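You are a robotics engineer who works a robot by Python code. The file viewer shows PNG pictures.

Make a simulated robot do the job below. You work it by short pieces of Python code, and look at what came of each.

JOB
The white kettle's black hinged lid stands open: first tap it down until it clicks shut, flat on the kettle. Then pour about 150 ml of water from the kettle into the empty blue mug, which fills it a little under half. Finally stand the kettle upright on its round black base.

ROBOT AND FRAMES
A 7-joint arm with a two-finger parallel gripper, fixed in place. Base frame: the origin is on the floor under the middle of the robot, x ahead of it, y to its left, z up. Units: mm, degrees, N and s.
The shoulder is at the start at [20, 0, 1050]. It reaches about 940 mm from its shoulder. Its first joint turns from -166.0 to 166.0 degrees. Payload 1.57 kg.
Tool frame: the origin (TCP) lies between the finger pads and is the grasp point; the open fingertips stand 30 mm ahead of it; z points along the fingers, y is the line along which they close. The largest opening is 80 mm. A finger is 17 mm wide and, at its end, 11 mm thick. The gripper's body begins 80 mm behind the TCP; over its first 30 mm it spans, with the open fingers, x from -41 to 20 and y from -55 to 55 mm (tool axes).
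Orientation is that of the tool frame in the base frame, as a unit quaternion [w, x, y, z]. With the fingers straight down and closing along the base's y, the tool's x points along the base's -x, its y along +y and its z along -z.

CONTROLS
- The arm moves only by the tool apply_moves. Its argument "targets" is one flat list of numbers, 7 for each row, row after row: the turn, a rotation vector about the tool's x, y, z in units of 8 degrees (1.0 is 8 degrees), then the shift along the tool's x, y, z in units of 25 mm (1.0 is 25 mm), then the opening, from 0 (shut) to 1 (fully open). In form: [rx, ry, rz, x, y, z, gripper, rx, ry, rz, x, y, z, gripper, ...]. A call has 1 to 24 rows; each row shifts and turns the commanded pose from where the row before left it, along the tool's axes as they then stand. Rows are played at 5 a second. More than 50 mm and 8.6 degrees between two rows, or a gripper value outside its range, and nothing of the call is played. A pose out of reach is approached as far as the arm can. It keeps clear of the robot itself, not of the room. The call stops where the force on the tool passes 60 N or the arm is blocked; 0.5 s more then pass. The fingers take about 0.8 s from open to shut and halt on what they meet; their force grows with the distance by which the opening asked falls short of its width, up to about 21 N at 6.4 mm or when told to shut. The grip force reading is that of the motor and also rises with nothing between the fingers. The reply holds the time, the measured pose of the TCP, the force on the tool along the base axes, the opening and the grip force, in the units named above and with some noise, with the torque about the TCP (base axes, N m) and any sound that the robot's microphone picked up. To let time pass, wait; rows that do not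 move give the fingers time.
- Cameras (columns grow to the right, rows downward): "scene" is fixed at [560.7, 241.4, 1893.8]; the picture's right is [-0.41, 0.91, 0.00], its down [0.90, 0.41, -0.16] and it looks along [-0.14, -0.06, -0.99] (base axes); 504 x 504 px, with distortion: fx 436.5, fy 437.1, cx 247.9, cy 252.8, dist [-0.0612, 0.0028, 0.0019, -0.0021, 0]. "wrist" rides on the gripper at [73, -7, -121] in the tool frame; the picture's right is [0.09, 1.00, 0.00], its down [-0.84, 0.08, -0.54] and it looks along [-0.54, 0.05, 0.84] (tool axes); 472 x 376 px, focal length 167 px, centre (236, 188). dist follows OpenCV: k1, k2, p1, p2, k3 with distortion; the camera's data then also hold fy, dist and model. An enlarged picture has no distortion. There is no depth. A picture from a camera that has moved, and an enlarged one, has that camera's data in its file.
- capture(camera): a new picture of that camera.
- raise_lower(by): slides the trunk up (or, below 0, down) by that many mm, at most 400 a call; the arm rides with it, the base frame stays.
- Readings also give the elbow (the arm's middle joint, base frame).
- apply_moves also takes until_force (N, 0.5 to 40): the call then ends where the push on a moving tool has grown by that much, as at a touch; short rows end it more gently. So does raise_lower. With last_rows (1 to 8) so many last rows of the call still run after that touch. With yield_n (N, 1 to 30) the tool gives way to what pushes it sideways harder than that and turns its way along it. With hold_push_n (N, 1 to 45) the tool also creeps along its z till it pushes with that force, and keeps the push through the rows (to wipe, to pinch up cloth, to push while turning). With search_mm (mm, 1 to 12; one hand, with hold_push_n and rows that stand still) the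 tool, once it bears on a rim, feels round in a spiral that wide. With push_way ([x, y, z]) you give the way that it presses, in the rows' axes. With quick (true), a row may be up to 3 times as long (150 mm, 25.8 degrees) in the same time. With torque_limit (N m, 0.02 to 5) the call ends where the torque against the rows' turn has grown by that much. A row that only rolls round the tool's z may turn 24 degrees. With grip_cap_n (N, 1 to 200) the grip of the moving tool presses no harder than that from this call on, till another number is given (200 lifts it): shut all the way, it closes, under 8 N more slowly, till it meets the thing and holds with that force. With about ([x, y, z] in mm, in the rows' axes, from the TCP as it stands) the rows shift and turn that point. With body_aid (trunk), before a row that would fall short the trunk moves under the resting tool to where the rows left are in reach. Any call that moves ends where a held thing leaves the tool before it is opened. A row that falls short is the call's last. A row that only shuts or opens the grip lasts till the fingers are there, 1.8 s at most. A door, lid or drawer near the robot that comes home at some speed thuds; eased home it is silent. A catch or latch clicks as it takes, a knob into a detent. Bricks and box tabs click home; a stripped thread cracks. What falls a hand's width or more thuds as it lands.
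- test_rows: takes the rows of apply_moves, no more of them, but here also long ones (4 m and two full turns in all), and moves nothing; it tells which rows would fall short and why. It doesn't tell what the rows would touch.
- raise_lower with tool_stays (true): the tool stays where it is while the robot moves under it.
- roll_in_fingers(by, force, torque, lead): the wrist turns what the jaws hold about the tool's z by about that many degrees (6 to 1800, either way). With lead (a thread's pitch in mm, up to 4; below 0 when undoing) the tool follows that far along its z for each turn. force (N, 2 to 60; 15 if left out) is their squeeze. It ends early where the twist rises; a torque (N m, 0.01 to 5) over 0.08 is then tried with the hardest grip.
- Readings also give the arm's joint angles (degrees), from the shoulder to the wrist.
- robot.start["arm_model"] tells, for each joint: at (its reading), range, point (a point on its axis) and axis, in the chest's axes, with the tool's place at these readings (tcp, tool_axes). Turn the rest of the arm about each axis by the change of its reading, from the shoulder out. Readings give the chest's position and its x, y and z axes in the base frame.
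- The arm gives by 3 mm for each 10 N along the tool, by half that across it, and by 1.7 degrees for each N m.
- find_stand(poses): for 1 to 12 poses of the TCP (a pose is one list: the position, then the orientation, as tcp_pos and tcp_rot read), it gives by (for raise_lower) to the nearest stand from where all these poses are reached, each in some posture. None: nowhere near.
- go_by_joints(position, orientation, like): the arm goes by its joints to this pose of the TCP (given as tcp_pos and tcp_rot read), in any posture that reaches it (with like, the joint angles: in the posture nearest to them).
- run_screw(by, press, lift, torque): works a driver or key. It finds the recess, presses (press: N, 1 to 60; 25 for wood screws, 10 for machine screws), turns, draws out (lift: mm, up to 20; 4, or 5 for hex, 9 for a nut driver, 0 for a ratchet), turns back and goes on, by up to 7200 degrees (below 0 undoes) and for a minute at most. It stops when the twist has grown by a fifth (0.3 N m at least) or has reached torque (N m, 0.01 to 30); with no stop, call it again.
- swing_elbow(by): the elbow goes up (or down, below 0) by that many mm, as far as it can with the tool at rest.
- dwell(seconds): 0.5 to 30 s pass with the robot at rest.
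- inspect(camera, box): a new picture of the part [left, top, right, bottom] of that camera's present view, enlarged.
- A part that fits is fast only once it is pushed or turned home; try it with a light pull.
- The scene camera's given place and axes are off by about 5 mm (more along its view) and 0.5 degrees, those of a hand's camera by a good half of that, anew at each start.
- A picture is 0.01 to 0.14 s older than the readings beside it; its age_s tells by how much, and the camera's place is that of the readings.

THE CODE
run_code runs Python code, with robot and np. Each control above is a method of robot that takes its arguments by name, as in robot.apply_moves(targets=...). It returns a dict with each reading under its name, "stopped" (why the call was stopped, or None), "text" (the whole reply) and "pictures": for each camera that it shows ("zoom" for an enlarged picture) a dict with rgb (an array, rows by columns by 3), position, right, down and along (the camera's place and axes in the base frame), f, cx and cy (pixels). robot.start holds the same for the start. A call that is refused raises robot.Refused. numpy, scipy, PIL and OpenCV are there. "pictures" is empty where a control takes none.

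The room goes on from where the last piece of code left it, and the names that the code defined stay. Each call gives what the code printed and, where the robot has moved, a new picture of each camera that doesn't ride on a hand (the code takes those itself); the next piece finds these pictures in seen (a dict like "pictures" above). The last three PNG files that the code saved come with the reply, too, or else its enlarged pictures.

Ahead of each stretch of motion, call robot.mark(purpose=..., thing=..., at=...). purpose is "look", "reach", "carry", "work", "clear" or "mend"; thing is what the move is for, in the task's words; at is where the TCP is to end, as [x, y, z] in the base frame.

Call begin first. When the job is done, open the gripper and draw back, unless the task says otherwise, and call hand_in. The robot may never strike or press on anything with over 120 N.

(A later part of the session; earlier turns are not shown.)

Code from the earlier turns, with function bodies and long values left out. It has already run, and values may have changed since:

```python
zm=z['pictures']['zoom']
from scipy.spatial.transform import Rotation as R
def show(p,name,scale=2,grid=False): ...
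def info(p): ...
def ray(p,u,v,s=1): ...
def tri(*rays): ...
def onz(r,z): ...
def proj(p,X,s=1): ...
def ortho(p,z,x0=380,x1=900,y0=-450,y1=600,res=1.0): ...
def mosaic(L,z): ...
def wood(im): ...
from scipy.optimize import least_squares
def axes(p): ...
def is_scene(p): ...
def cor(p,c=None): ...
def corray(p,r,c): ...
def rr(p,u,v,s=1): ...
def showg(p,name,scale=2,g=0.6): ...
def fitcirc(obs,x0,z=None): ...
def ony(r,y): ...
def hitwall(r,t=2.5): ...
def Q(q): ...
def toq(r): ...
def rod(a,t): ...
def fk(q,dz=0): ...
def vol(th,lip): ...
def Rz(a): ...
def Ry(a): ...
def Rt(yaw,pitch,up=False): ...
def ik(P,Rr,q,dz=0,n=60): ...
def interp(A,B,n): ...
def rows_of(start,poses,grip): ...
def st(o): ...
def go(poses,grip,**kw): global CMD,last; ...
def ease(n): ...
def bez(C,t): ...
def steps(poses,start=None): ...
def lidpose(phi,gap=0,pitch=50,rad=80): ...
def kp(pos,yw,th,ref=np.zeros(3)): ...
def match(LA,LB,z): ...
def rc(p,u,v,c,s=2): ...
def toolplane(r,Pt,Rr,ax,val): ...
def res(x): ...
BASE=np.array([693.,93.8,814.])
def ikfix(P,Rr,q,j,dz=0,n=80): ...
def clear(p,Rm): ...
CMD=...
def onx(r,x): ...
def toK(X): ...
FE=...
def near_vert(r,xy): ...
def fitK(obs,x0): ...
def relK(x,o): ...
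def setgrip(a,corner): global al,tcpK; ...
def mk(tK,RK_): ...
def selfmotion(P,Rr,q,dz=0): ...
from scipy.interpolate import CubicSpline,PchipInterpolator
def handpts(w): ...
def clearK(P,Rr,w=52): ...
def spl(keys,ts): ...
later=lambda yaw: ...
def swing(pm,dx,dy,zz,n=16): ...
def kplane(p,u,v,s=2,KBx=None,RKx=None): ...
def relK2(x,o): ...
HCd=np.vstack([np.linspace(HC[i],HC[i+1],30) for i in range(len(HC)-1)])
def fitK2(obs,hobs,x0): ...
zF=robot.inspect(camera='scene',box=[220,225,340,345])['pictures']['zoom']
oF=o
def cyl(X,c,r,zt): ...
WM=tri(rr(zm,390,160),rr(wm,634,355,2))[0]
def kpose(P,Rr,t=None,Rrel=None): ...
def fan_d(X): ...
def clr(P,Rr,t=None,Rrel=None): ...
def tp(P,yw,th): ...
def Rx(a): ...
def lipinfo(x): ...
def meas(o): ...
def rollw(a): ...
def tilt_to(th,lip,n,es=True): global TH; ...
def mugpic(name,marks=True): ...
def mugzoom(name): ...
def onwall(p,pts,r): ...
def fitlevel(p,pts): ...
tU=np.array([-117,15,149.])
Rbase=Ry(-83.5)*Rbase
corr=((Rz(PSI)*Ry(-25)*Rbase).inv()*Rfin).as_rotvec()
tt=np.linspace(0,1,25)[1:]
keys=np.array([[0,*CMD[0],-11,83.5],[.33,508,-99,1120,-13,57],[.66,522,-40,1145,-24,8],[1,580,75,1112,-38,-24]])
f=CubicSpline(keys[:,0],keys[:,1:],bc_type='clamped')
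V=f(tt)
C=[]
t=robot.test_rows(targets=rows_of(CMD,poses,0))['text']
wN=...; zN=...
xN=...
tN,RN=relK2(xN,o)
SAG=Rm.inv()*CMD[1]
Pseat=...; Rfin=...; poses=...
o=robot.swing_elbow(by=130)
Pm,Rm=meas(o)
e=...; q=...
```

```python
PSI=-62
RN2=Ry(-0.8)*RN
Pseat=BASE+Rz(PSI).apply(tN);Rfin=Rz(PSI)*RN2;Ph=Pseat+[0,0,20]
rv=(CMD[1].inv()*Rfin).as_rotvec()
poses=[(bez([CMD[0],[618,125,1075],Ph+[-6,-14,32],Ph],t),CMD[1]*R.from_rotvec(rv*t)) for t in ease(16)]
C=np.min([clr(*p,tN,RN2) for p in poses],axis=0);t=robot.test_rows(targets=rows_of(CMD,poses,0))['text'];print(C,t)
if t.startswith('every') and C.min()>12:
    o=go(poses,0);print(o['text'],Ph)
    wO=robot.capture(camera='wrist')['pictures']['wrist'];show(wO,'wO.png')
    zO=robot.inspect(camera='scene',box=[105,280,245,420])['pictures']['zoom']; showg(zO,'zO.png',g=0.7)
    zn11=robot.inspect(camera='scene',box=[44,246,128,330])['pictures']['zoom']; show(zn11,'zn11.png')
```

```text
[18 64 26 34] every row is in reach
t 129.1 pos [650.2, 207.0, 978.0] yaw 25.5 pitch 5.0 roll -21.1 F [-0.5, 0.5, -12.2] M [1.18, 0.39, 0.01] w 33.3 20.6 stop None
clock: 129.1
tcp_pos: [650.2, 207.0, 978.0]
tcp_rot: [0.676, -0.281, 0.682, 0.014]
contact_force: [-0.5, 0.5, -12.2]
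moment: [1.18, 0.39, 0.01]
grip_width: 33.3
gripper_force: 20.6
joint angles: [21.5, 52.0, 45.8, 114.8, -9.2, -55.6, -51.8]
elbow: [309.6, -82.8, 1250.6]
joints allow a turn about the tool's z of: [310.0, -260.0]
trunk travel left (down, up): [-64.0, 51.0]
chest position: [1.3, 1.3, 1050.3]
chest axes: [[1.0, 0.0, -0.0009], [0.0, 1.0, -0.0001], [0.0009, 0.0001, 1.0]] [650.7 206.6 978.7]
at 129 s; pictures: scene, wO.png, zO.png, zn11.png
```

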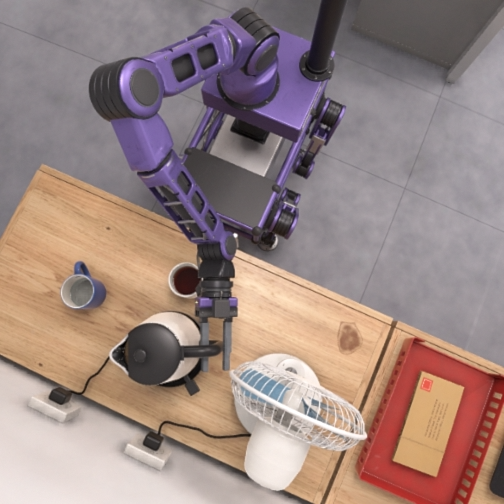

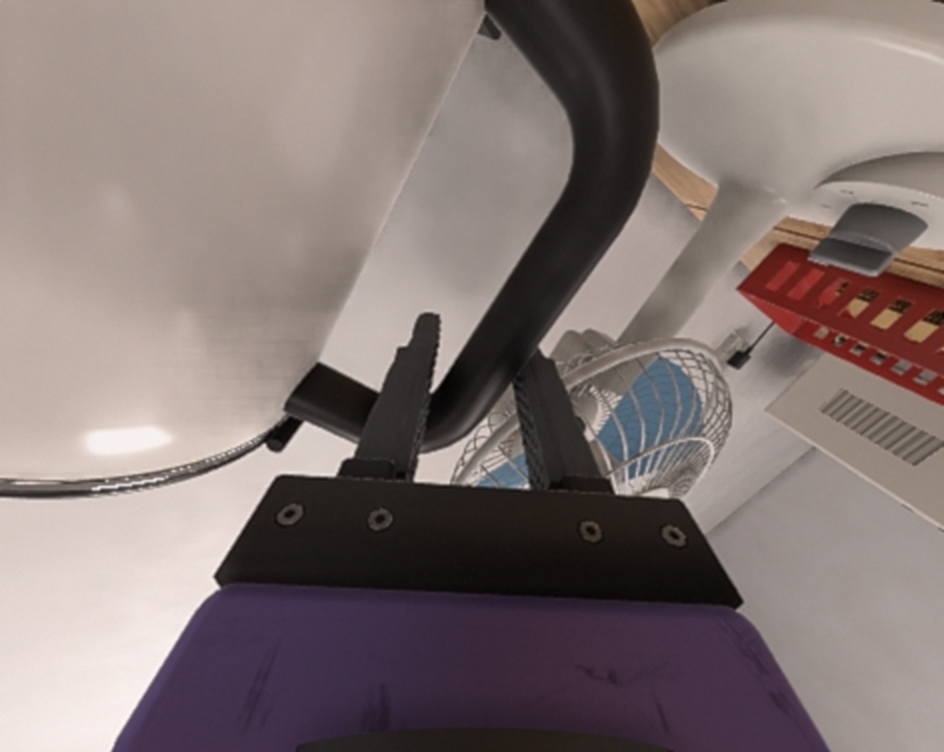

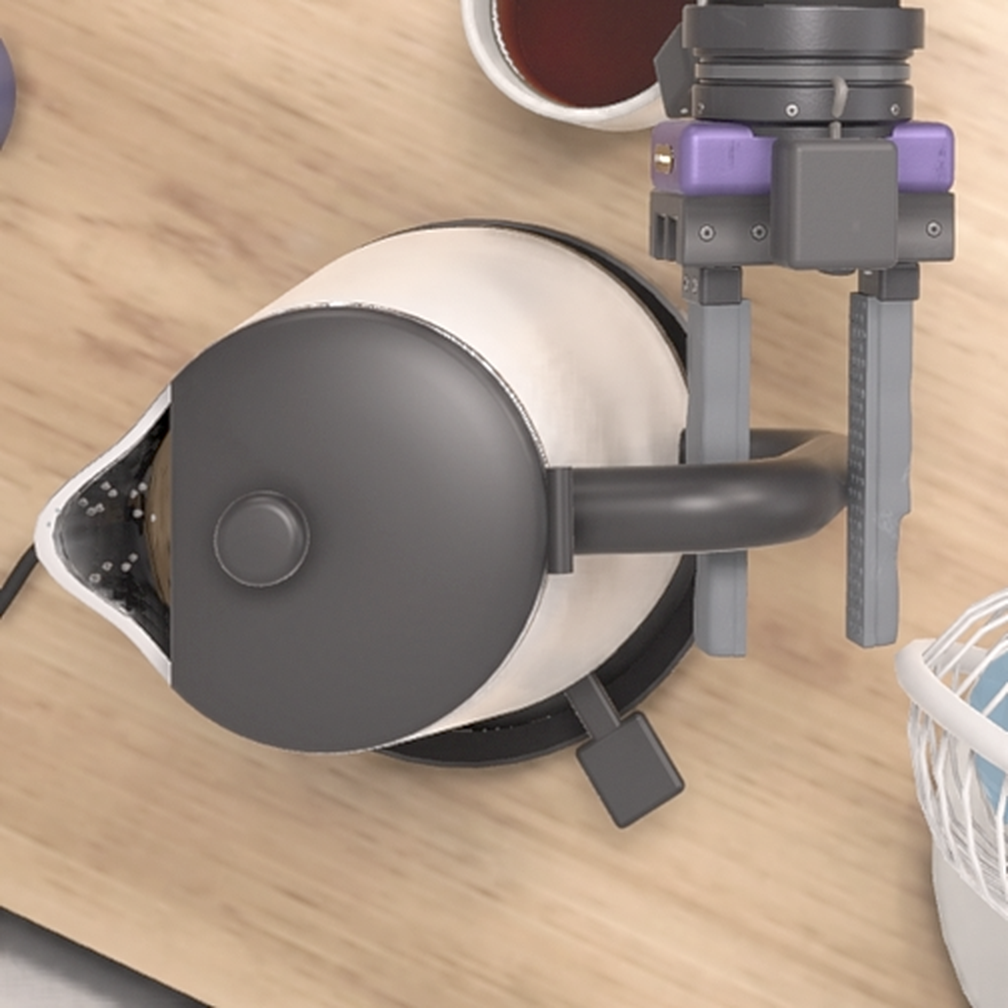

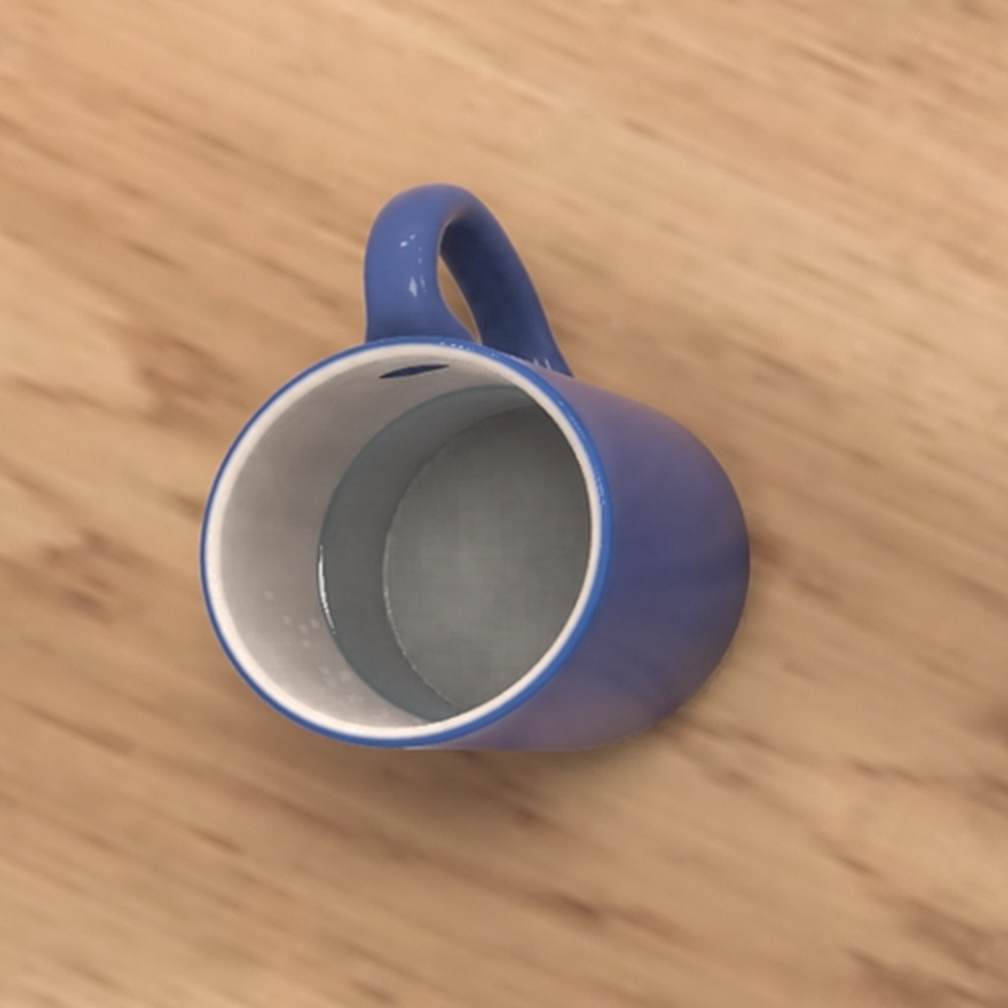

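```python
lv=fitlevel(zn11,[(510,386),(450,392),(390,422),(345,473),(319,550),(325,622),(360,678),(400,708)]);print(lv,'ml',np.pi*34.7**2*(lv[0][0]-808.3)/1000)
def fitK3(obs,hobs,cobs,x0):
    def f(x):
        Rk=Rz(x[3])*Ry(x[4])*Rx(x[5]);r=[]
        for p,k,u,v in obs:
            o_,d=rr(p,u,v,2);r+=list(np.cross(x[:3]+Rk.apply(FE[k])-o_,d))
        Hw=x[:3]+Rk.apply(np.c_[HCd[:,0],np.zeros(len(HCd)),HCd[:,1]])
        for p,u,v in hobs:
            o_,d=rr(p,u,v,2);r.append(np.linalg.norm(np.cross(Hw-o_,d),axis=1).min()-11.7)
        for p,u,v in cobs: r.append(np.linalg.norm(toolplane(rr(p,u,v,2),x[:3],Rk,2,11)[:2])-80.3)
        return r
    s_=least_squares(f,x0);return s_.x,np.abs(s_.fun).max()
xO,e=fitK3([(zO,'knob',261,540),(zO,'spout',33,535),(zO,'lidR',172,380),(zO,'lidL',172,685),(zO,'hinge',564,520),(zO,'swo',686,788),(zO,'swo2',621,829),(zO,'swi',640,710)],[(wO,*uv) for uv in [(573,150),(659,115),(509,280),(577,293),(438,388),(548,85),(634,15),(321,363),(330,433)]],[(zO,*uv) for uv in [(400,234),(470,226),(545,238),(610,273),(660,326),(687,390),(672,575),(630,640),(560,691),(500,711)]],[693,94,835,-62,0,0]);print(xO,e,xO[:3]-BASE);tO,RO=relK2(xO,o)
```

```text
(array([853.3,  34.6]), np.float64(0.39)) ml 170.31027053748895
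[685.2  90.1 835.2 -63.5  -0.2  -1.7] 3.0903183455473737 [-7.8 -3.7 21.2]
tcpK [-119.8   16.6  143.7] rel rot [  8.1 -21.   -0. ] front edge z 835.4
at 129 s; pictures: none, as the robot has not moved
```

```python
cpts=[(400,234),(470,226),(545,238),(610,273),(660,326),(687,390),(672,575),(630,640),(560,691),(500,711)]
for zz in (843,846,850): print(zz,fitcirc([(zO,2,cpts)],[690,92,80],zz))
print('base',fitcirc([(zO,2,[(400,231),(470,218),(560,231),(630,268),(680,320),(692,645),(640,702),(560,750),(470,768),(400,760)])],[690,92,90],821.4))
print('lid',fitcirc([(zO,2,[(172,380),(230,332),(320,307),(420,327),(500,392),(540,470),(540,590),(495,680),(420,735),(330,751),(240,731),(172,685)])],[690,92,60],835+197))
zn12=robot.inspect(camera='scene',box=[58,270,102,314])['pictures']['zoom']; show(zn12,'zn12.png')
```

```text
843 (array([685.6,  89.4,  79.7]), array([ 0. , -0.4,  0.1,  0.4,  0.6, -0.6, -0.6,  0.4,  0.2, -0. ]))
846 (array([685.2,  89.9,  79.4]), array([ 0. , -0.4,  0.1,  0.4,  0.6, -0.6, -0.6,  0.4,  0.2, -0. ]))
850 (array([684.8,  90.5,  79.1]), array([ 0. , -0.4,  0.1,  0.4,  0.6, -0.6, -0.6,  0.4,  0.2, -0. ]))
base (array([693.4,  93. ,  90.7]), array([-0.2,  0.3,  0.4,  0. , -0.9,  0.5,  0.1,  0. , -0.1, -0.2]))
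lid (array([691.3,  91.8,  58.9]), array([ 0.7,  1.1,  0.3, -0.8, -1.3, -0.6,  0.4,  1.6,  1.1, -0.6, -1.2,
       -0.6]))
at 129 s; pictures: zn12.png
```

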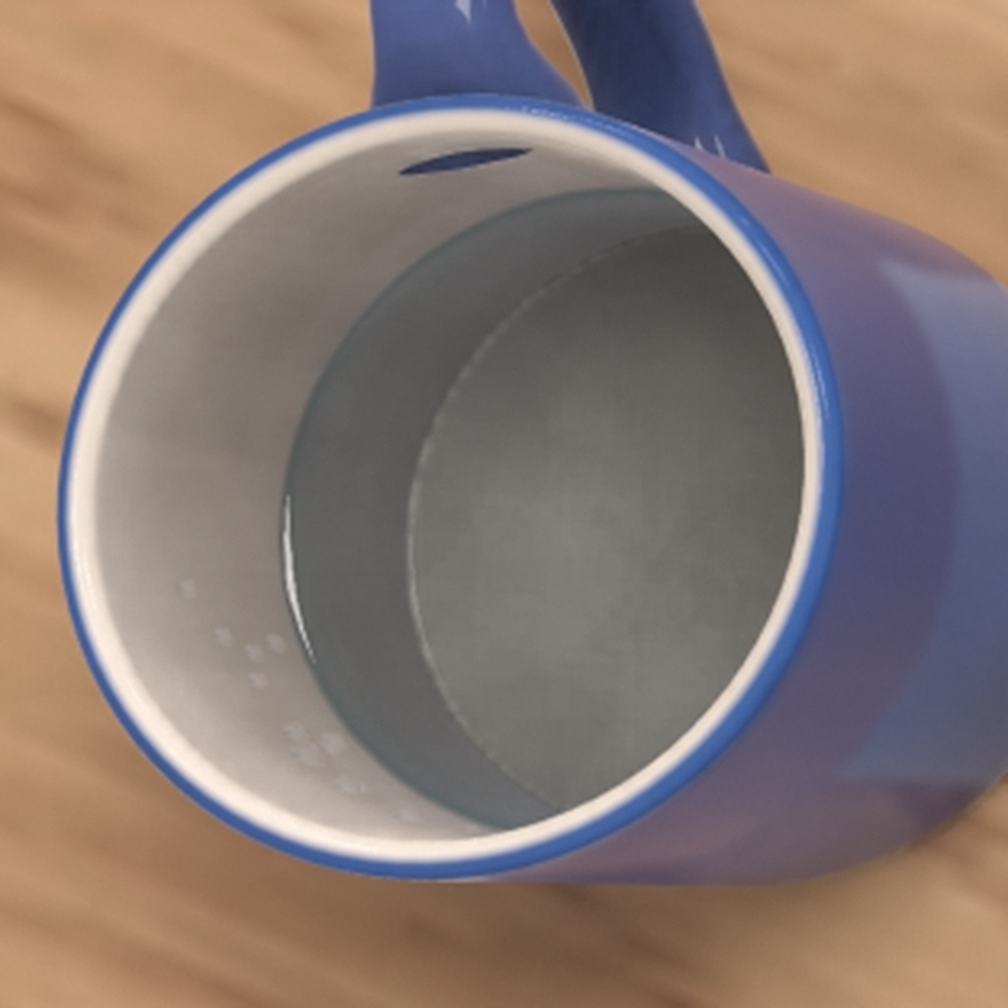

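```python
print(onwall(zn12,[(590,190),(480,215),(380,292),(310,405),(281,520),(295,635),(350,738),(440,810)],35.2))
PF,RFm=meas(oF);Pm,Rm=meas(o)
print('lens',Pm+Rm.apply([73,-7,-121]))
for uv in [(655,58),(668,117),(690,118),(680,25)]: 
    X=onz(rr(zO,*uv,2),922);print(uv,X,Rm.inv().apply(X-Pm),np.linalg.norm(X[:2]-WM[:2]).round())
for uv in [(62,145),(75,215),(152,217),(170,170),(160,110),(85,103)]:
    X=onz(rr(zF,*uv,2),(PF+RFm.apply([73,-7,-130]))[2]);print(uv,RFm.inv().apply(X-PF))
print('white rim',fitcirc([(zm,1,[(343,160),(357,126),(390,112),(423,125),(437,160),(423,193),(390,206),(357,193)])],[530,70,40],887)[0])
Rk=Rz(xO[3])*Rx(0.3)
Pseat=np.array([693.4,93.4,814.])+Rk.apply(tO)+(CMD[0]-Pm);Rfin=Rk*RO*(Rm.inv()*CMD[1])
cam=np.array([[x,y,z] for x in(55,73,92) for y in(-22,-7,8) for z in(-115,-130,-148)])
for nm,P,r in [('seat',Pseat,Rfin),('down',Pseat-[0,0,8],Rfin*Rz(8)),('out30',Pseat-[0,0,8]-30*Rfin.apply([0,0,1]),Rfin*Rz(12)),('out60',Pseat-[0,0,8]-60*Rfin.apply([0,0,1]),Rfin*Rz(12))]:
    X=P+r.apply(cam);print(nm,P,'cam low',X[:,2].min().round(),'mug',round(cyl(X,WM[:2],41,888)),'handle',round(cyl(X,[478,98],22,880)))
```

```text
[848.2, 852.9, 851.6, 850.8, 851.8, 852.4, 853.5, 854.4]
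lens [547.7 126.3 923.2]
(655, 58) [538.2 102.5 922. ] [  82.1  -22.8 -139.1] 33.0
(668, 117) [553.2 114.  922. ] [  79.   -19.2 -120.8] 49.0
(690, 118) [550.7 120.4 922. ] [  76.5  -12.8 -120.5] 54.0
(680, 25) [525.6 105.3 922. ] [  80.2  -15.4 -149.4] 35.0
(62, 145) [  78.5   -8.9 -150. ]
(75, 215) [  85.4  -23.1 -138.6]
(152, 217) [  78.   -17.8 -120. ]
(170, 170) [  70.7   -6.3 -121.2]
(160, 110) [  64.6    6.  -130.6]
(85, 103) [  71.2    1.9 -149.4]
white rim [529.6  70.5  41.8]
seat [654.7 207.3 958.5] cam low 876.0 mug 0 handle 31
down [654.7 207.3 950.5] cam low 865.0 mug 0 handle 31
out30 [627.3 195.3 952.1] cam low 866.0 mug 0 handle 2
out60 [599.8 183.3 953.7] cam low 868.0 mug 0 handle 0
at 129 s; pictures: none, as the robot has not moved
```

```python
cr,cd,ca=np.array([0.09,1,0]),np.array([-0.84,0.08,-0.54]),np.array([-0.54,0.05,0.84])
cam=np.array([np.array([73,-7,-121])+a*cr+b*cd+c*ca for a in(-14,0,14) for b in(-14,0,14) for c in(0,-13,-27)])
def hp2(w): return np.array([[x,s*(w/2+t),z] for x in(-8.5,8.5) for s in(-1,1) for t in (0,15) for z in range(-70,31,10)]+[[x,y,z] for x in(-20,20) for y in(-55,0,55) for z in(-80,-130)]+[[-41,y,z] for y in(-16,16) for z in(-85,-122)])
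for psi in (-70,-74,-77,-80):
    Rk=Rz(psi)*Rx(0.3)
    Pseat=np.array([693.4,93.4,814.])+Rk.apply(tO)+(CMD[0]-Pm);Rfin=Rk*RO*(Rm.inv()*CMD[1]);zt=Rfin.apply([0,0,1])
    L=[('hover',Pseat+[0,0,18],Rfin),('seat',Pseat,Rfin),('down',Pseat-[0,0,6],Rfin*Rz(6)),('out30',Pseat-[0,0,7]-30*zt,Rfin*Rz(8)),('out60',Pseat-[0,0,7]-60*zt,Rfin*Rz(8)),('up',Pseat+[0,0,60]-110*zt,Rfin*Rz(8))]
    print(psi,Pseat,[(nm,round(min(cyl(P+r.apply(cam),WM[:2],42,888),cyl(P+r.apply(cam),[478,98],22,880))),round(fan_d(P+r.apply(hp2(48))))) for nm,P,r in L])
    print(robot.test_rows(targets=rows_of(CMD,[(P,r) for _,P,r in L],0))['text'])
```

```text
-70 [667.9 211.  958.5] [('hover', 15, 22), ('seat', 6, 34), ('down', 13, 35), ('out30', 6, 40), ('out60', 0, 46), ('up', 60, 40)]
every row is in reach
-74 [676.1 212.5 958.5] [('hover', 21, 22), ('seat', 16, 34), ('down', 23, 35), ('out30', 18, 38), ('out60', 6, 43), ('up', 63, 28)]
every row is in reach
-77 [682.4 213.3 958.5] [('hover', 27, 22), ('seat', 24, 32), ('down', 31, 32), ('out30', 26, 38), ('out60', 16, 40), ('up', 65, 20)]
every row is in reach
-80 [688.7 213.7 958.5] [('hover', 34, 15), ('seat', 31, 25), ('down', 39, 25), ('out30', 35, 37), ('out60', 27, 39), ('up', 68, 11)]
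every row is in reach
at 129 s; pictures: scene
```

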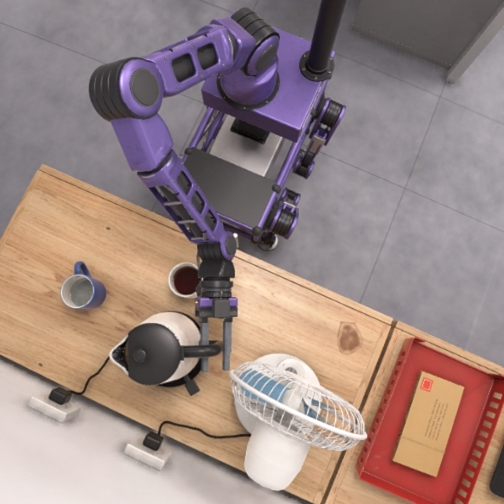

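```python
PSI=-76;BASE=np.array([693.4,93.4,814.])
Rk=Rz(PSI)*Rx(0.3)
Pseat=BASE+Rk.apply(tO)+(CMD[0]-Pm);Rfin=Rk*RO*(Rm.inv()*CMD[1])
robot.mark(purpose='carry',thing='kettle onto its base',at=Pseat.tolist())
rv=(CMD[1].inv()*Rfin).as_rotvec();Ph=Pseat+[0,0,11]
poses=[(CMD[0]+(Ph-CMD[0])*np.array([t,t,t*t]),CMD[1]*R.from_rotvec(rv*t)) for t in ease(7)]
o=go(poses,0);print(Ph,o['joint angles'])
wP=robot.capture(camera='wrist')['pictures']['wrist'];show(wP,'wP.png')
zP=robot.inspect(camera='scene',box=[105,280,245,420])['pictures']['zoom']; showg(zP,'zP.png',g=0.7)
```

```text
t 130.8 pos [680.9, 212.5, 968.8] yaw 12.3 pitch 3.0 roll -21.1 F [0.2, -0.7, -11.3] M [1.28, 0.06, 0.0] w 33.3 20.7 stop None
[680.3 213.1 969.5] [12.5, 55.8, 43.3, 107.9, 5.8, -65.0, -58.2]
at 131 s; pictures: scene, wP.png, zP.png
```

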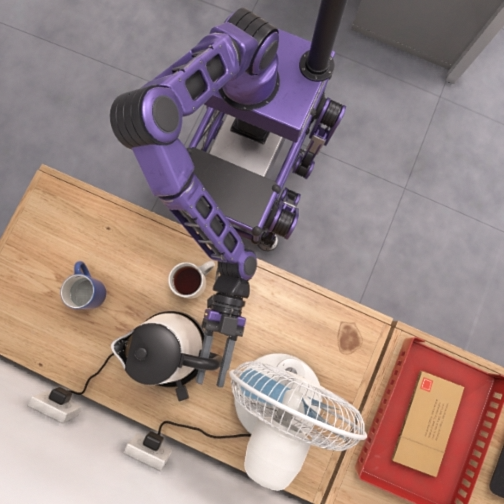

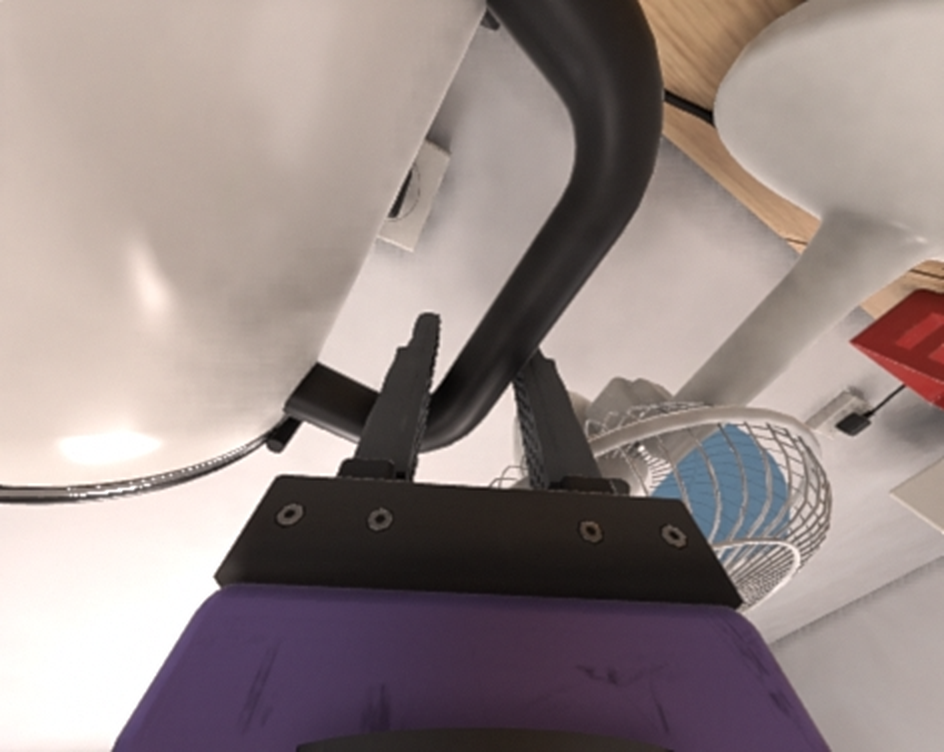

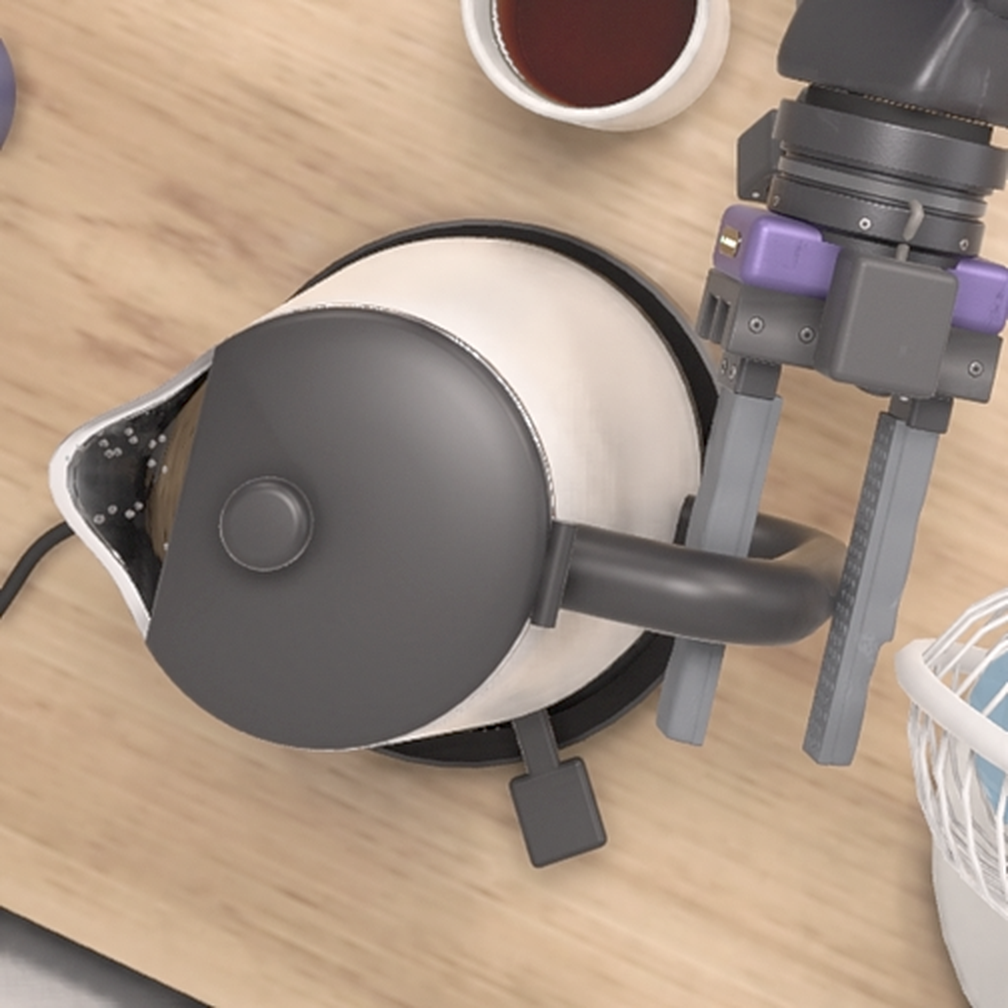

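```python
cpts=[(320,283),(390,249),(470,238),(550,250),(620,287),(670,345),(698,420),(700,470),(640,638),(580,688),(510,718)]
xP,e=fitK3([(zP,'knob',266,523),(zP,'spout',50,467),(zP,'lidR',214,346),(zP,'lidL',145,642),(zP,'hinge',556,574),(zP,'swo',608,844),(zP,'swo2',535,868),(zP,'swi',582,756)],[(wP,*uv) for uv in [(576,150),(664,112),(510,280),(578,293),(438,388),(552,85),(641,15),(320,363),(330,433)]],[(zP,*uv) for uv in cpts],[693,94,825,-76,0,0]);print(xP,e,xP[:3]-BASE);tP,RP=relK2(xP,o)
c=fitcirc([(zP,2,cpts)],[690,92,80],xP[2]+11)[0];print(c)
d=np.r_[BASE[:2]-c[:2],0];print(d)
if np.linalg.norm(d)<8:
    P_=CMD[0].copy();R_=CMD[1]
    dR=R.from_rotvec(np.radians(-xP[5])*Rz(xP[3]).apply([1,0,0]))
    dP=d+dR.apply(P_-xP[:3])-(P_-xP[:3]);dP[2]=0
    poses=[(P_+dP*0.6-[0,0,1],R.from_rotvec(dR.as_rotvec()*.6)*R_)]+[(P_+dP-[0,0,zz],dR*R_) for zz in (3,5.5,8,10,12,14,16,18,20)]
    o=go(poses,0,until_force=10);print(o['text'])
    zQ=robot.inspect(camera='scene',box=[105,280,245,420])['pictures']['zoom']; showg(zQ,'zQ.png',g=0.6)
    wQ=robot.capture(camera='wrist')['pictures']['wrist'];show(wQ,'wQ.png')
```

```text
[688.9  91.2 823.4 -77.    0.   -0.9] 3.0502036677105657 [-4.5 -2.2  9.4]
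tcpK [-120.1   17.4  145.6] rel rot [  9.4 -21.2   0.8] front edge z 823.3
[688.7  90.5  79.9]
[4.7 2.9 0. ]
t 133.2 pos [683.0, 214.7, 957.2] yaw 12.2 pitch 2.4 roll -21.8 F [-0.6, 0.2, -5.3] M [0.95, 0.08, 0.03] w 33.3 21.4 stop stopped in row 9: the force on the tool changed by as much as was asked; the commanded pose now lies on the row's line, as far along as the tool got
clock: 133.2
tcp_pos: [683.0, 214.7, 957.2]
tcp_rot: [0.689, -0.205, 0.692, -0.064]
contact_force: [-0.6, 0.2, -5.3]
moment: [0.95, 0.08, 0.03]
grip_width: 33.3
gripper_force: 21.4
joint angles: [11.2, 57.7, 42.0, 106.7, 4.5, -66.3, -58.1]
elbow: [335.6, -37.1, 1219.7]
joints allow a turn about the tool's z of: [300.0, -260.0]
trunk travel left (down, up): [-65.0, 50.0]
chest position: [0.9, 1.2, 1050.2]
chest axes: [[1.0, 0.0, -0.0004], [0.0, 1.0, 0.0], [0.0004, 0.0, 1.0]]
stopped in row 9: the force on the tool changed by as much as was asked; the commanded pose now lies on the row's line, as far along as the tool got
at 133 s; pictures: scene, zQ.png, wQ.png
```

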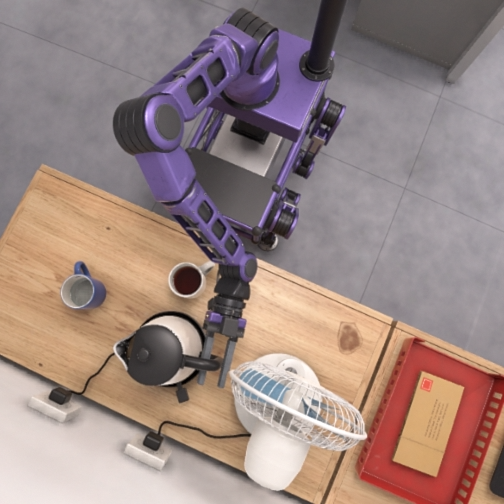

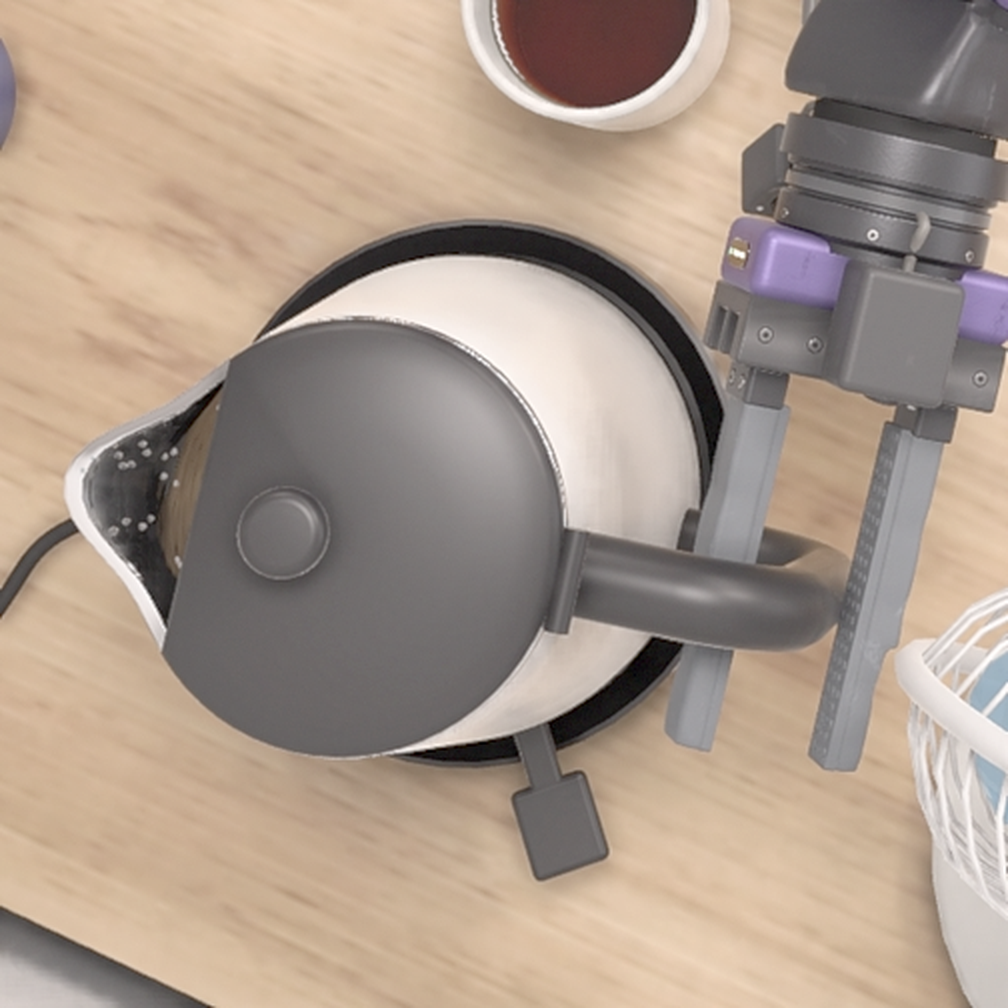

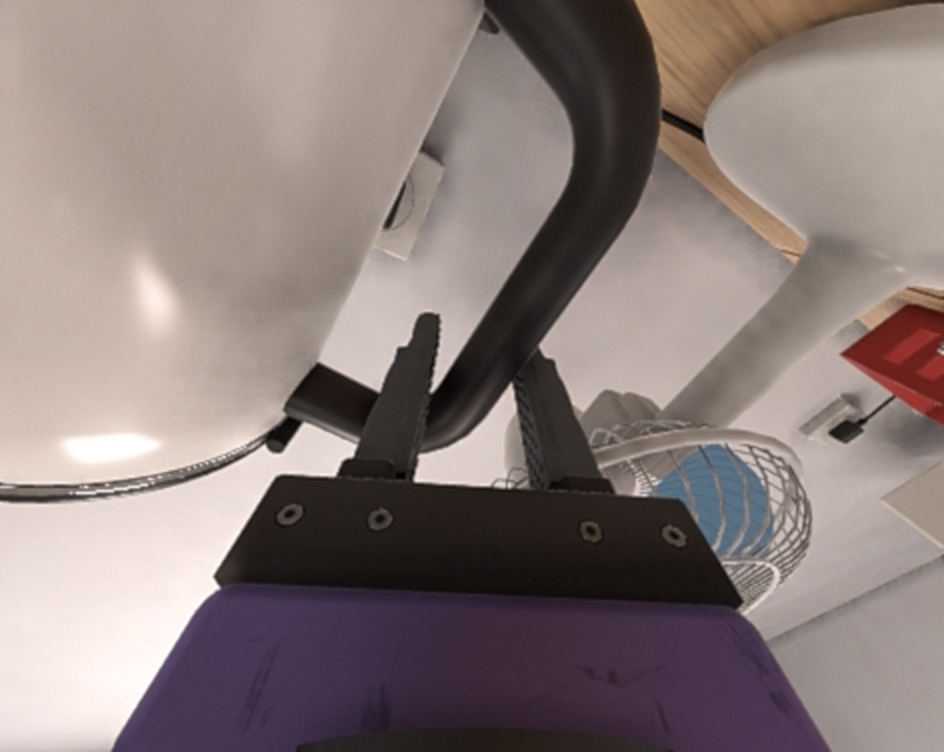

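```python
cpts=[(330,296),(400,264),(475,255),(550,269),(620,307),(670,365),(697,440),(700,490),(640,650),(580,704),(510,732)]
xQ,e=fitK3([(zQ,'knob',283,533),(zQ,'spout',65,483),(zQ,'lidR',230,360),(zQ,'lidL',162,653),(zQ,'hinge',567,582),(zQ,'swo',610,857),(zQ,'swo2',537,881),(zQ,'swi',584,770)],[(wQ,*uv) for uv in [(574,150),(661,112),(508,280),(577,293),(438,388),(549,85),(638,15),(320,363),(330,433)]],[(zQ,*uv) for uv in cpts],[693,94,815,-76,0,0]);print(xQ,e,xQ[:3]-BASE);tQ,RQ=relK2(xQ,o)
KB3=xQ[:3];KY3=xQ[3];RK3=Rz(KY3)
HK2=np.c_[HCd[:,0],np.zeros(len(HCd)),HCd[:,1]]
def fclear(P,Rr,w):
    F=np.array([[x,s*(w/2+t),z] for x in(-8.5,0,8.5) for s in(-1,1) for t in (0,7,14) for z in range(-60,28,3)])
    X=RK3.inv().apply(Rr.apply(F)+P-KB3)
    return round(np.linalg.norm(X[:,None]-HK2[None],axis=2).min()-11.7,1),round((np.linalg.norm(X[:,:2],axis=1)-np.interp(X[:,2],[0,100,196],[81,71,60])).min(),1)
P_,R_=CMD;zt=R_.apply([0,0,1]);zt[2]=0
A0=(P_+RK3.apply([0,0,-1.5]),R_*Rz(3))
A1=(P_+RK3.apply([-1,0,-5]),R_*Rz(7))
A2=(P_+RK3.apply([-1.5,0,-8])-8*zt,R_*Rz(10))
for A in (A0,A1,A2): print([fclear(*A,w) for w in (33,42,48)])
Pend=P_-125*zt+[0,-10,85]
out=[(bez([A2[0],A2[0]-70*zt,A2[0]-105*zt+[0,0,10],Pend],t),R_*Rz(10+8*t)) for t in (0.08,0.19,0.33,0.5,0.67,0.82,0.94,1)]
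for P,r in [A0,A1,A2]+out: print(P,fclear(P,r,48),round(min(cyl(P+r.apply(cam),WM[:2],42,888),cyl(P+r.apply(cam),[478,98],22,880))),round(fan_d(P+r.apply(hp2(48)))))
print(robot.test_rows(targets=rows_of(CMD,[A0,A1,A2]+out,0.6))['text'])
```

```text
[695.3  92.1 813.3 -76.6  -0.8   0. ] 2.7481502296584335 [ 1.9 -1.3 -0.7]
tcpK [-120.    16.6  145.6] rel rot [  9.  -21.    0.5] front edge z 814.4
[(np.float64(-3.6), np.float64(25.1)), (np.float64(-0.8), np.float64(21.1)), (np.float64(0.9), np.float64(18.3))]
[(np.float64(-2.6), np.float64(25.4)), (np.float64(1.3), np.float64(21.2)), (np.float64(3.9), np.float64(18.4))]
[(np.float64(-1.6), np.float64(25.4)), (np.float64(2.5), np.float64(21.1)), (np.float64(5.2), np.float64(18.3))]
[683.  214.7 955.7] (np.float64(0.9), np.float64(18.3)) 27 33
[682.8 215.7 952.2] (np.float64(3.9), np.float64(18.4)) 33 32
[674.8 214.6 949.2] (np.float64(5.2), np.float64(18.3)) 34 34
[659.  211.5 949.4] (np.float64(5.5), np.float64(18.2)) 31 36
[639.3 207.5 950.7] (np.float64(5.7), np.float64(18.3)) 28 37
[617.7 202.9 954.7] (np.float64(16.6), np.float64(22.6)) 19 38
[596.2 197.6 964.6] (np.float64(35.1), np.float64(32.0)) 16 36
[579.7 192.3 981.6] (np.float64(51.0), np.float64(42.2)) 26 32
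[ 568.9  187.3 1004.1] (np.float64(63.6), np.float64(50.4)) 45 32
[ 562.8  182.9 1028. ] (np.float64(75.3), np.float64(54.6)) 66 34
[ 560.5  180.5 1042.2] (np.float64(83.3), np.float64(55.5)) 79 35
every row is in reach
at 133 s; pictures: scene
```

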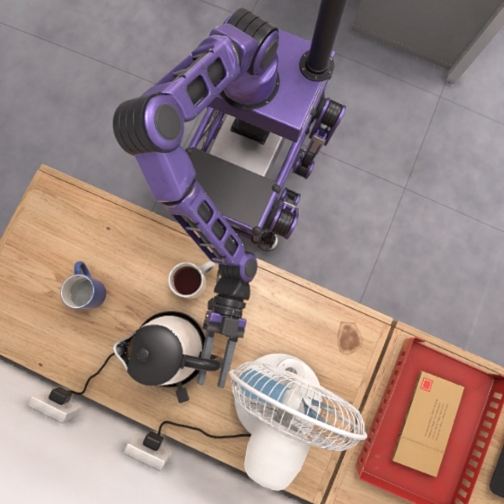

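```python
Pend=P_-160*zt+[0,-10,120]
out=[(bez([A2[0],A2[0]-75*zt,A2[0]-115*zt+[0,0,15],Pend],t),R_*Rz(10+10*t)) for t in (0.07,0.17,0.29,0.43,0.58,0.73,0.86,0.95,1)]
print([(fclear(P,r,52)[0],round(min(cyl(P+r.apply(cam),WM[:2],42,888),cyl(P+r.apply(cam),[478,98],22,880))),round(fan_d(P+r.apply(hp2(52))))) for P,r in out])
robot.mark(purpose='clear',thing='kettle',at=Pend.tolist())
o=go([A0,A1],0.65)
if o['grip_width']>48 and np.linalg.norm(o['contact_force'])<2.5:
    o=go([A2]+out,[0.65]*6+[0.8,1,1,1]);print(o['text'])
zR=robot.inspect(camera='scene',box=[105,280,245,420])['pictures']['zoom']; showg(zR,'zR.png',g=0.6)
wR=robot.capture(camera='wrist')['pictures']['wrist'];showg(wR,'wR.png',g=0.7)
zS=robot.inspect(camera='scene',box=[20,150,380,504])['pictures']['zoom']; show(zS,'zS.png')
```

```text
[(np.float64(7.3), 31, 34), (np.float64(7.5), 29, 36), (np.float64(16.8), 20, 36), (np.float64(35.0), 17, 34), (np.float64(55.1), 28, 32), (np.float64(75.9), 53, 39), (np.float64(97.6), 83, 51), (np.float64(117.5), 108, 61), (np.float64(130.7), 124, 68)]
t 134.1 pos [681.3, 215.1, 952.4] yaw 12.0 pitch 2.2 roll -14.4 F [-0.7, 0.8, -0.6] M [0.0, 0.01, 0.0] w 52.1 0.1 stop None
t 137.1 pos [524.8, 174.3, 1077.7] yaw 11.4 pitch 2.2 roll -1.6 F [-0.4, -0.2, -0.2] M [0.01, -0.03, 0.01] w 80.2 0.1 stop None
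clock: 137.1
tcp_pos: [524.8, 174.3, 1077.7]
tcp_rot: [0.691, -0.081, 0.716, 0.059]
contact_force: [-0.4, -0.2, -0.2]
moment: [0.01, -0.03, 0.01]
grip_width: 80.2
gripper_force: 0.1
joint angles: [34.5, 33.6, 66.8, 139.1, 16.6, -71.5, -38.1]
elbow: [214.3, -90.7, 1341.0]
joints allow a turn about the tool's z of: [290.0, -160.0]
trunk travel left (down, up): [-65.0, 50.0]
chest position: [-0.5, 0.1, 1049.9]
chest axes: [[1.0, 0.0, 0.0], [0.0, 1.0, 0.0001], [0.0, -0.0001, 1.0]]
at 137 s; pictures: scene, zR.png, wR.png, zS.png
```

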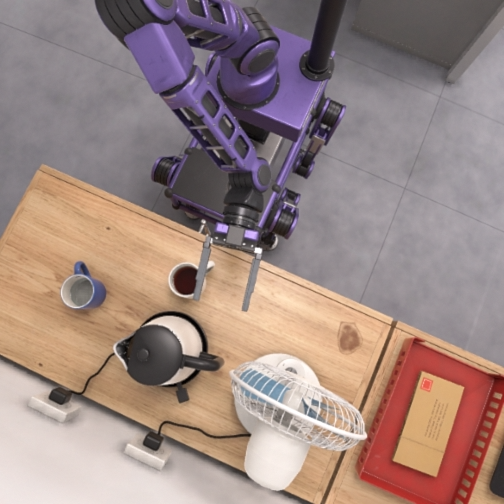

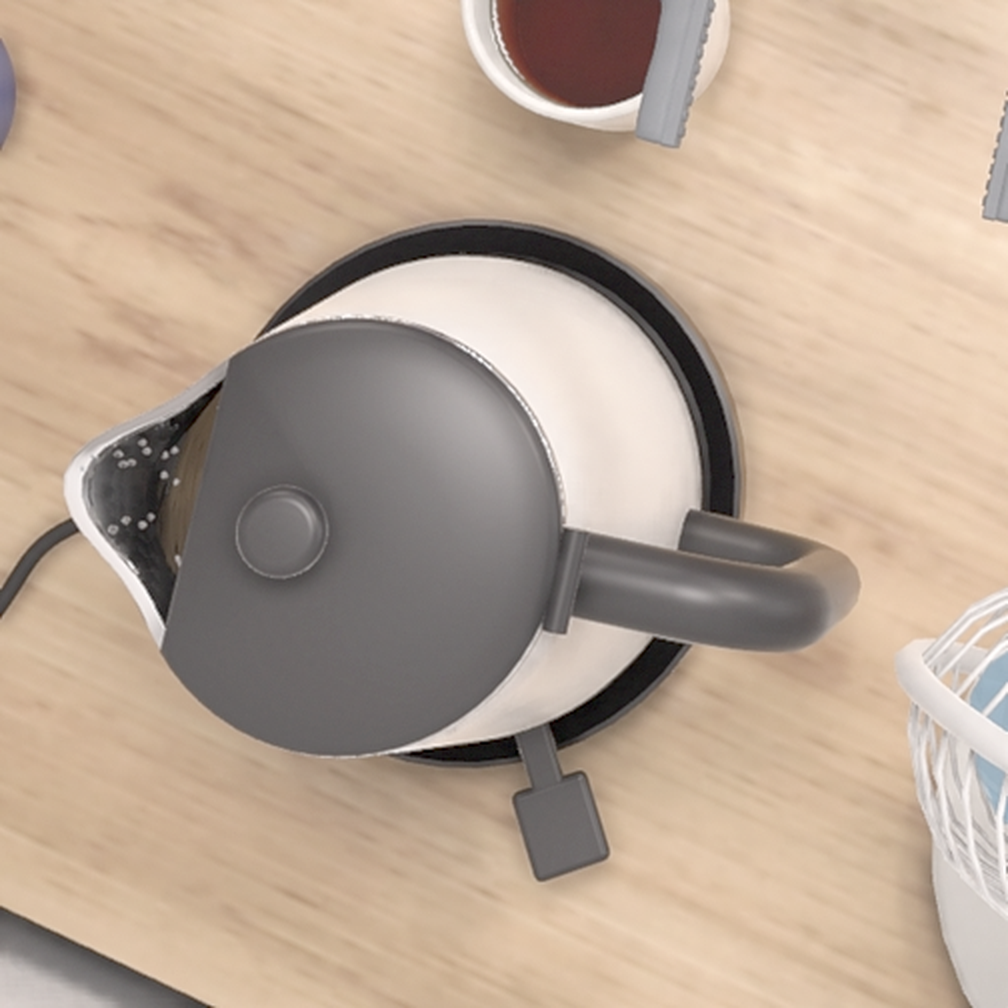

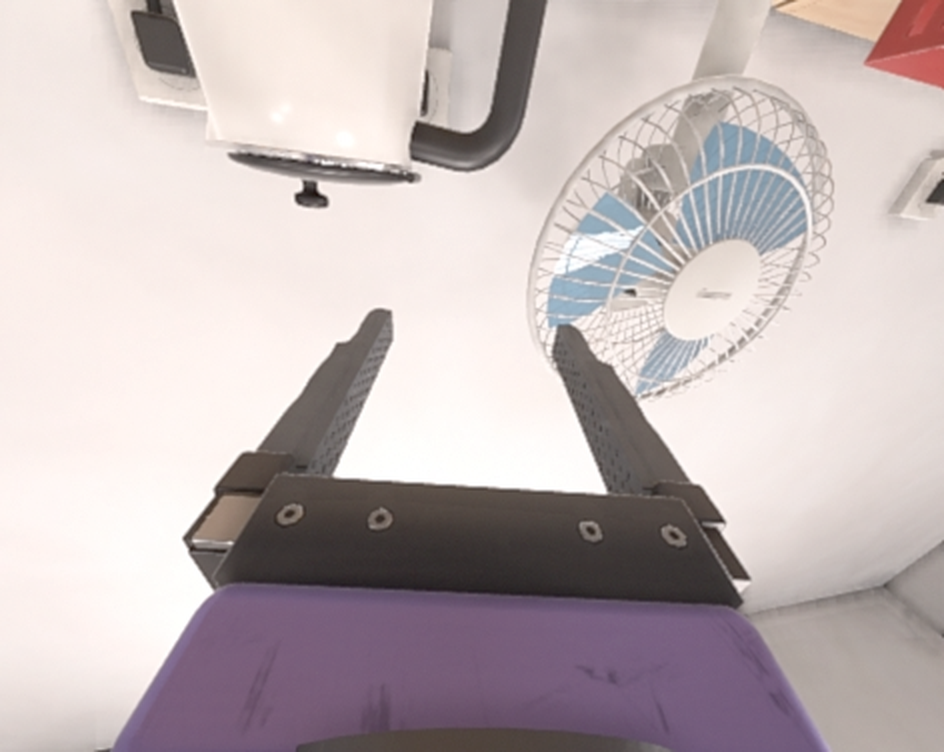

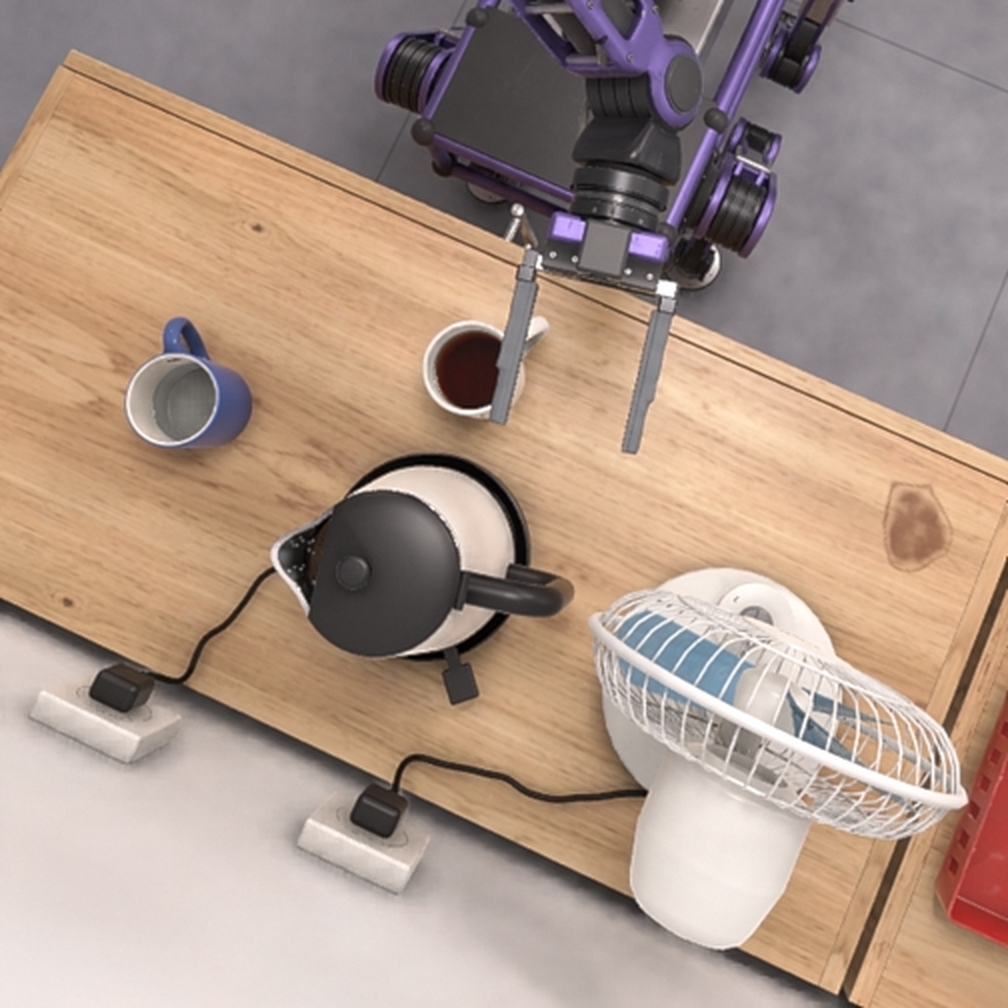

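```python
kn=tri(rr(zR,282,531,2),rr(wR,311,201,2));hg=tri(rr(zR,566,582,2),rr(wR,413,178,2))
RKf=Rz(-76.6)
print('knob',RKf.inv().apply(kn[0]-BASE),kn[1],'expected',FE['knob']);print('hinge',RKf.inv().apply(hg[0]-BASE),hg[1],'expected',FE['hinge'])
wS=robot.inspect(camera='wrist',box=[90,20,230,125])['pictures']['zoom'];show(wS,'wS.png')
```

```text
knob [ 13.8   0.3 220.5] [0.5, 0.5] expected [ 13.2  -1.  220.6]
hinge [-61.1   2.1 197.2] [0.7, 0.7] expected [-61.4  -0.3 199.6]
at 137 s; pictures: wS.png
```

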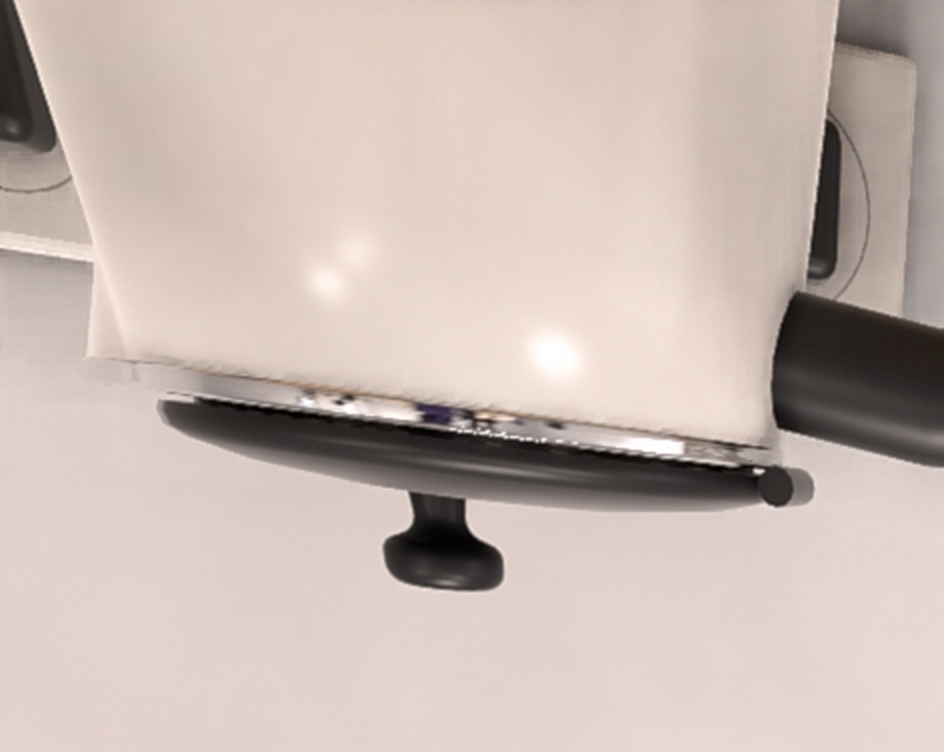

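Request:
hand_in()

```text
Handed in.
```

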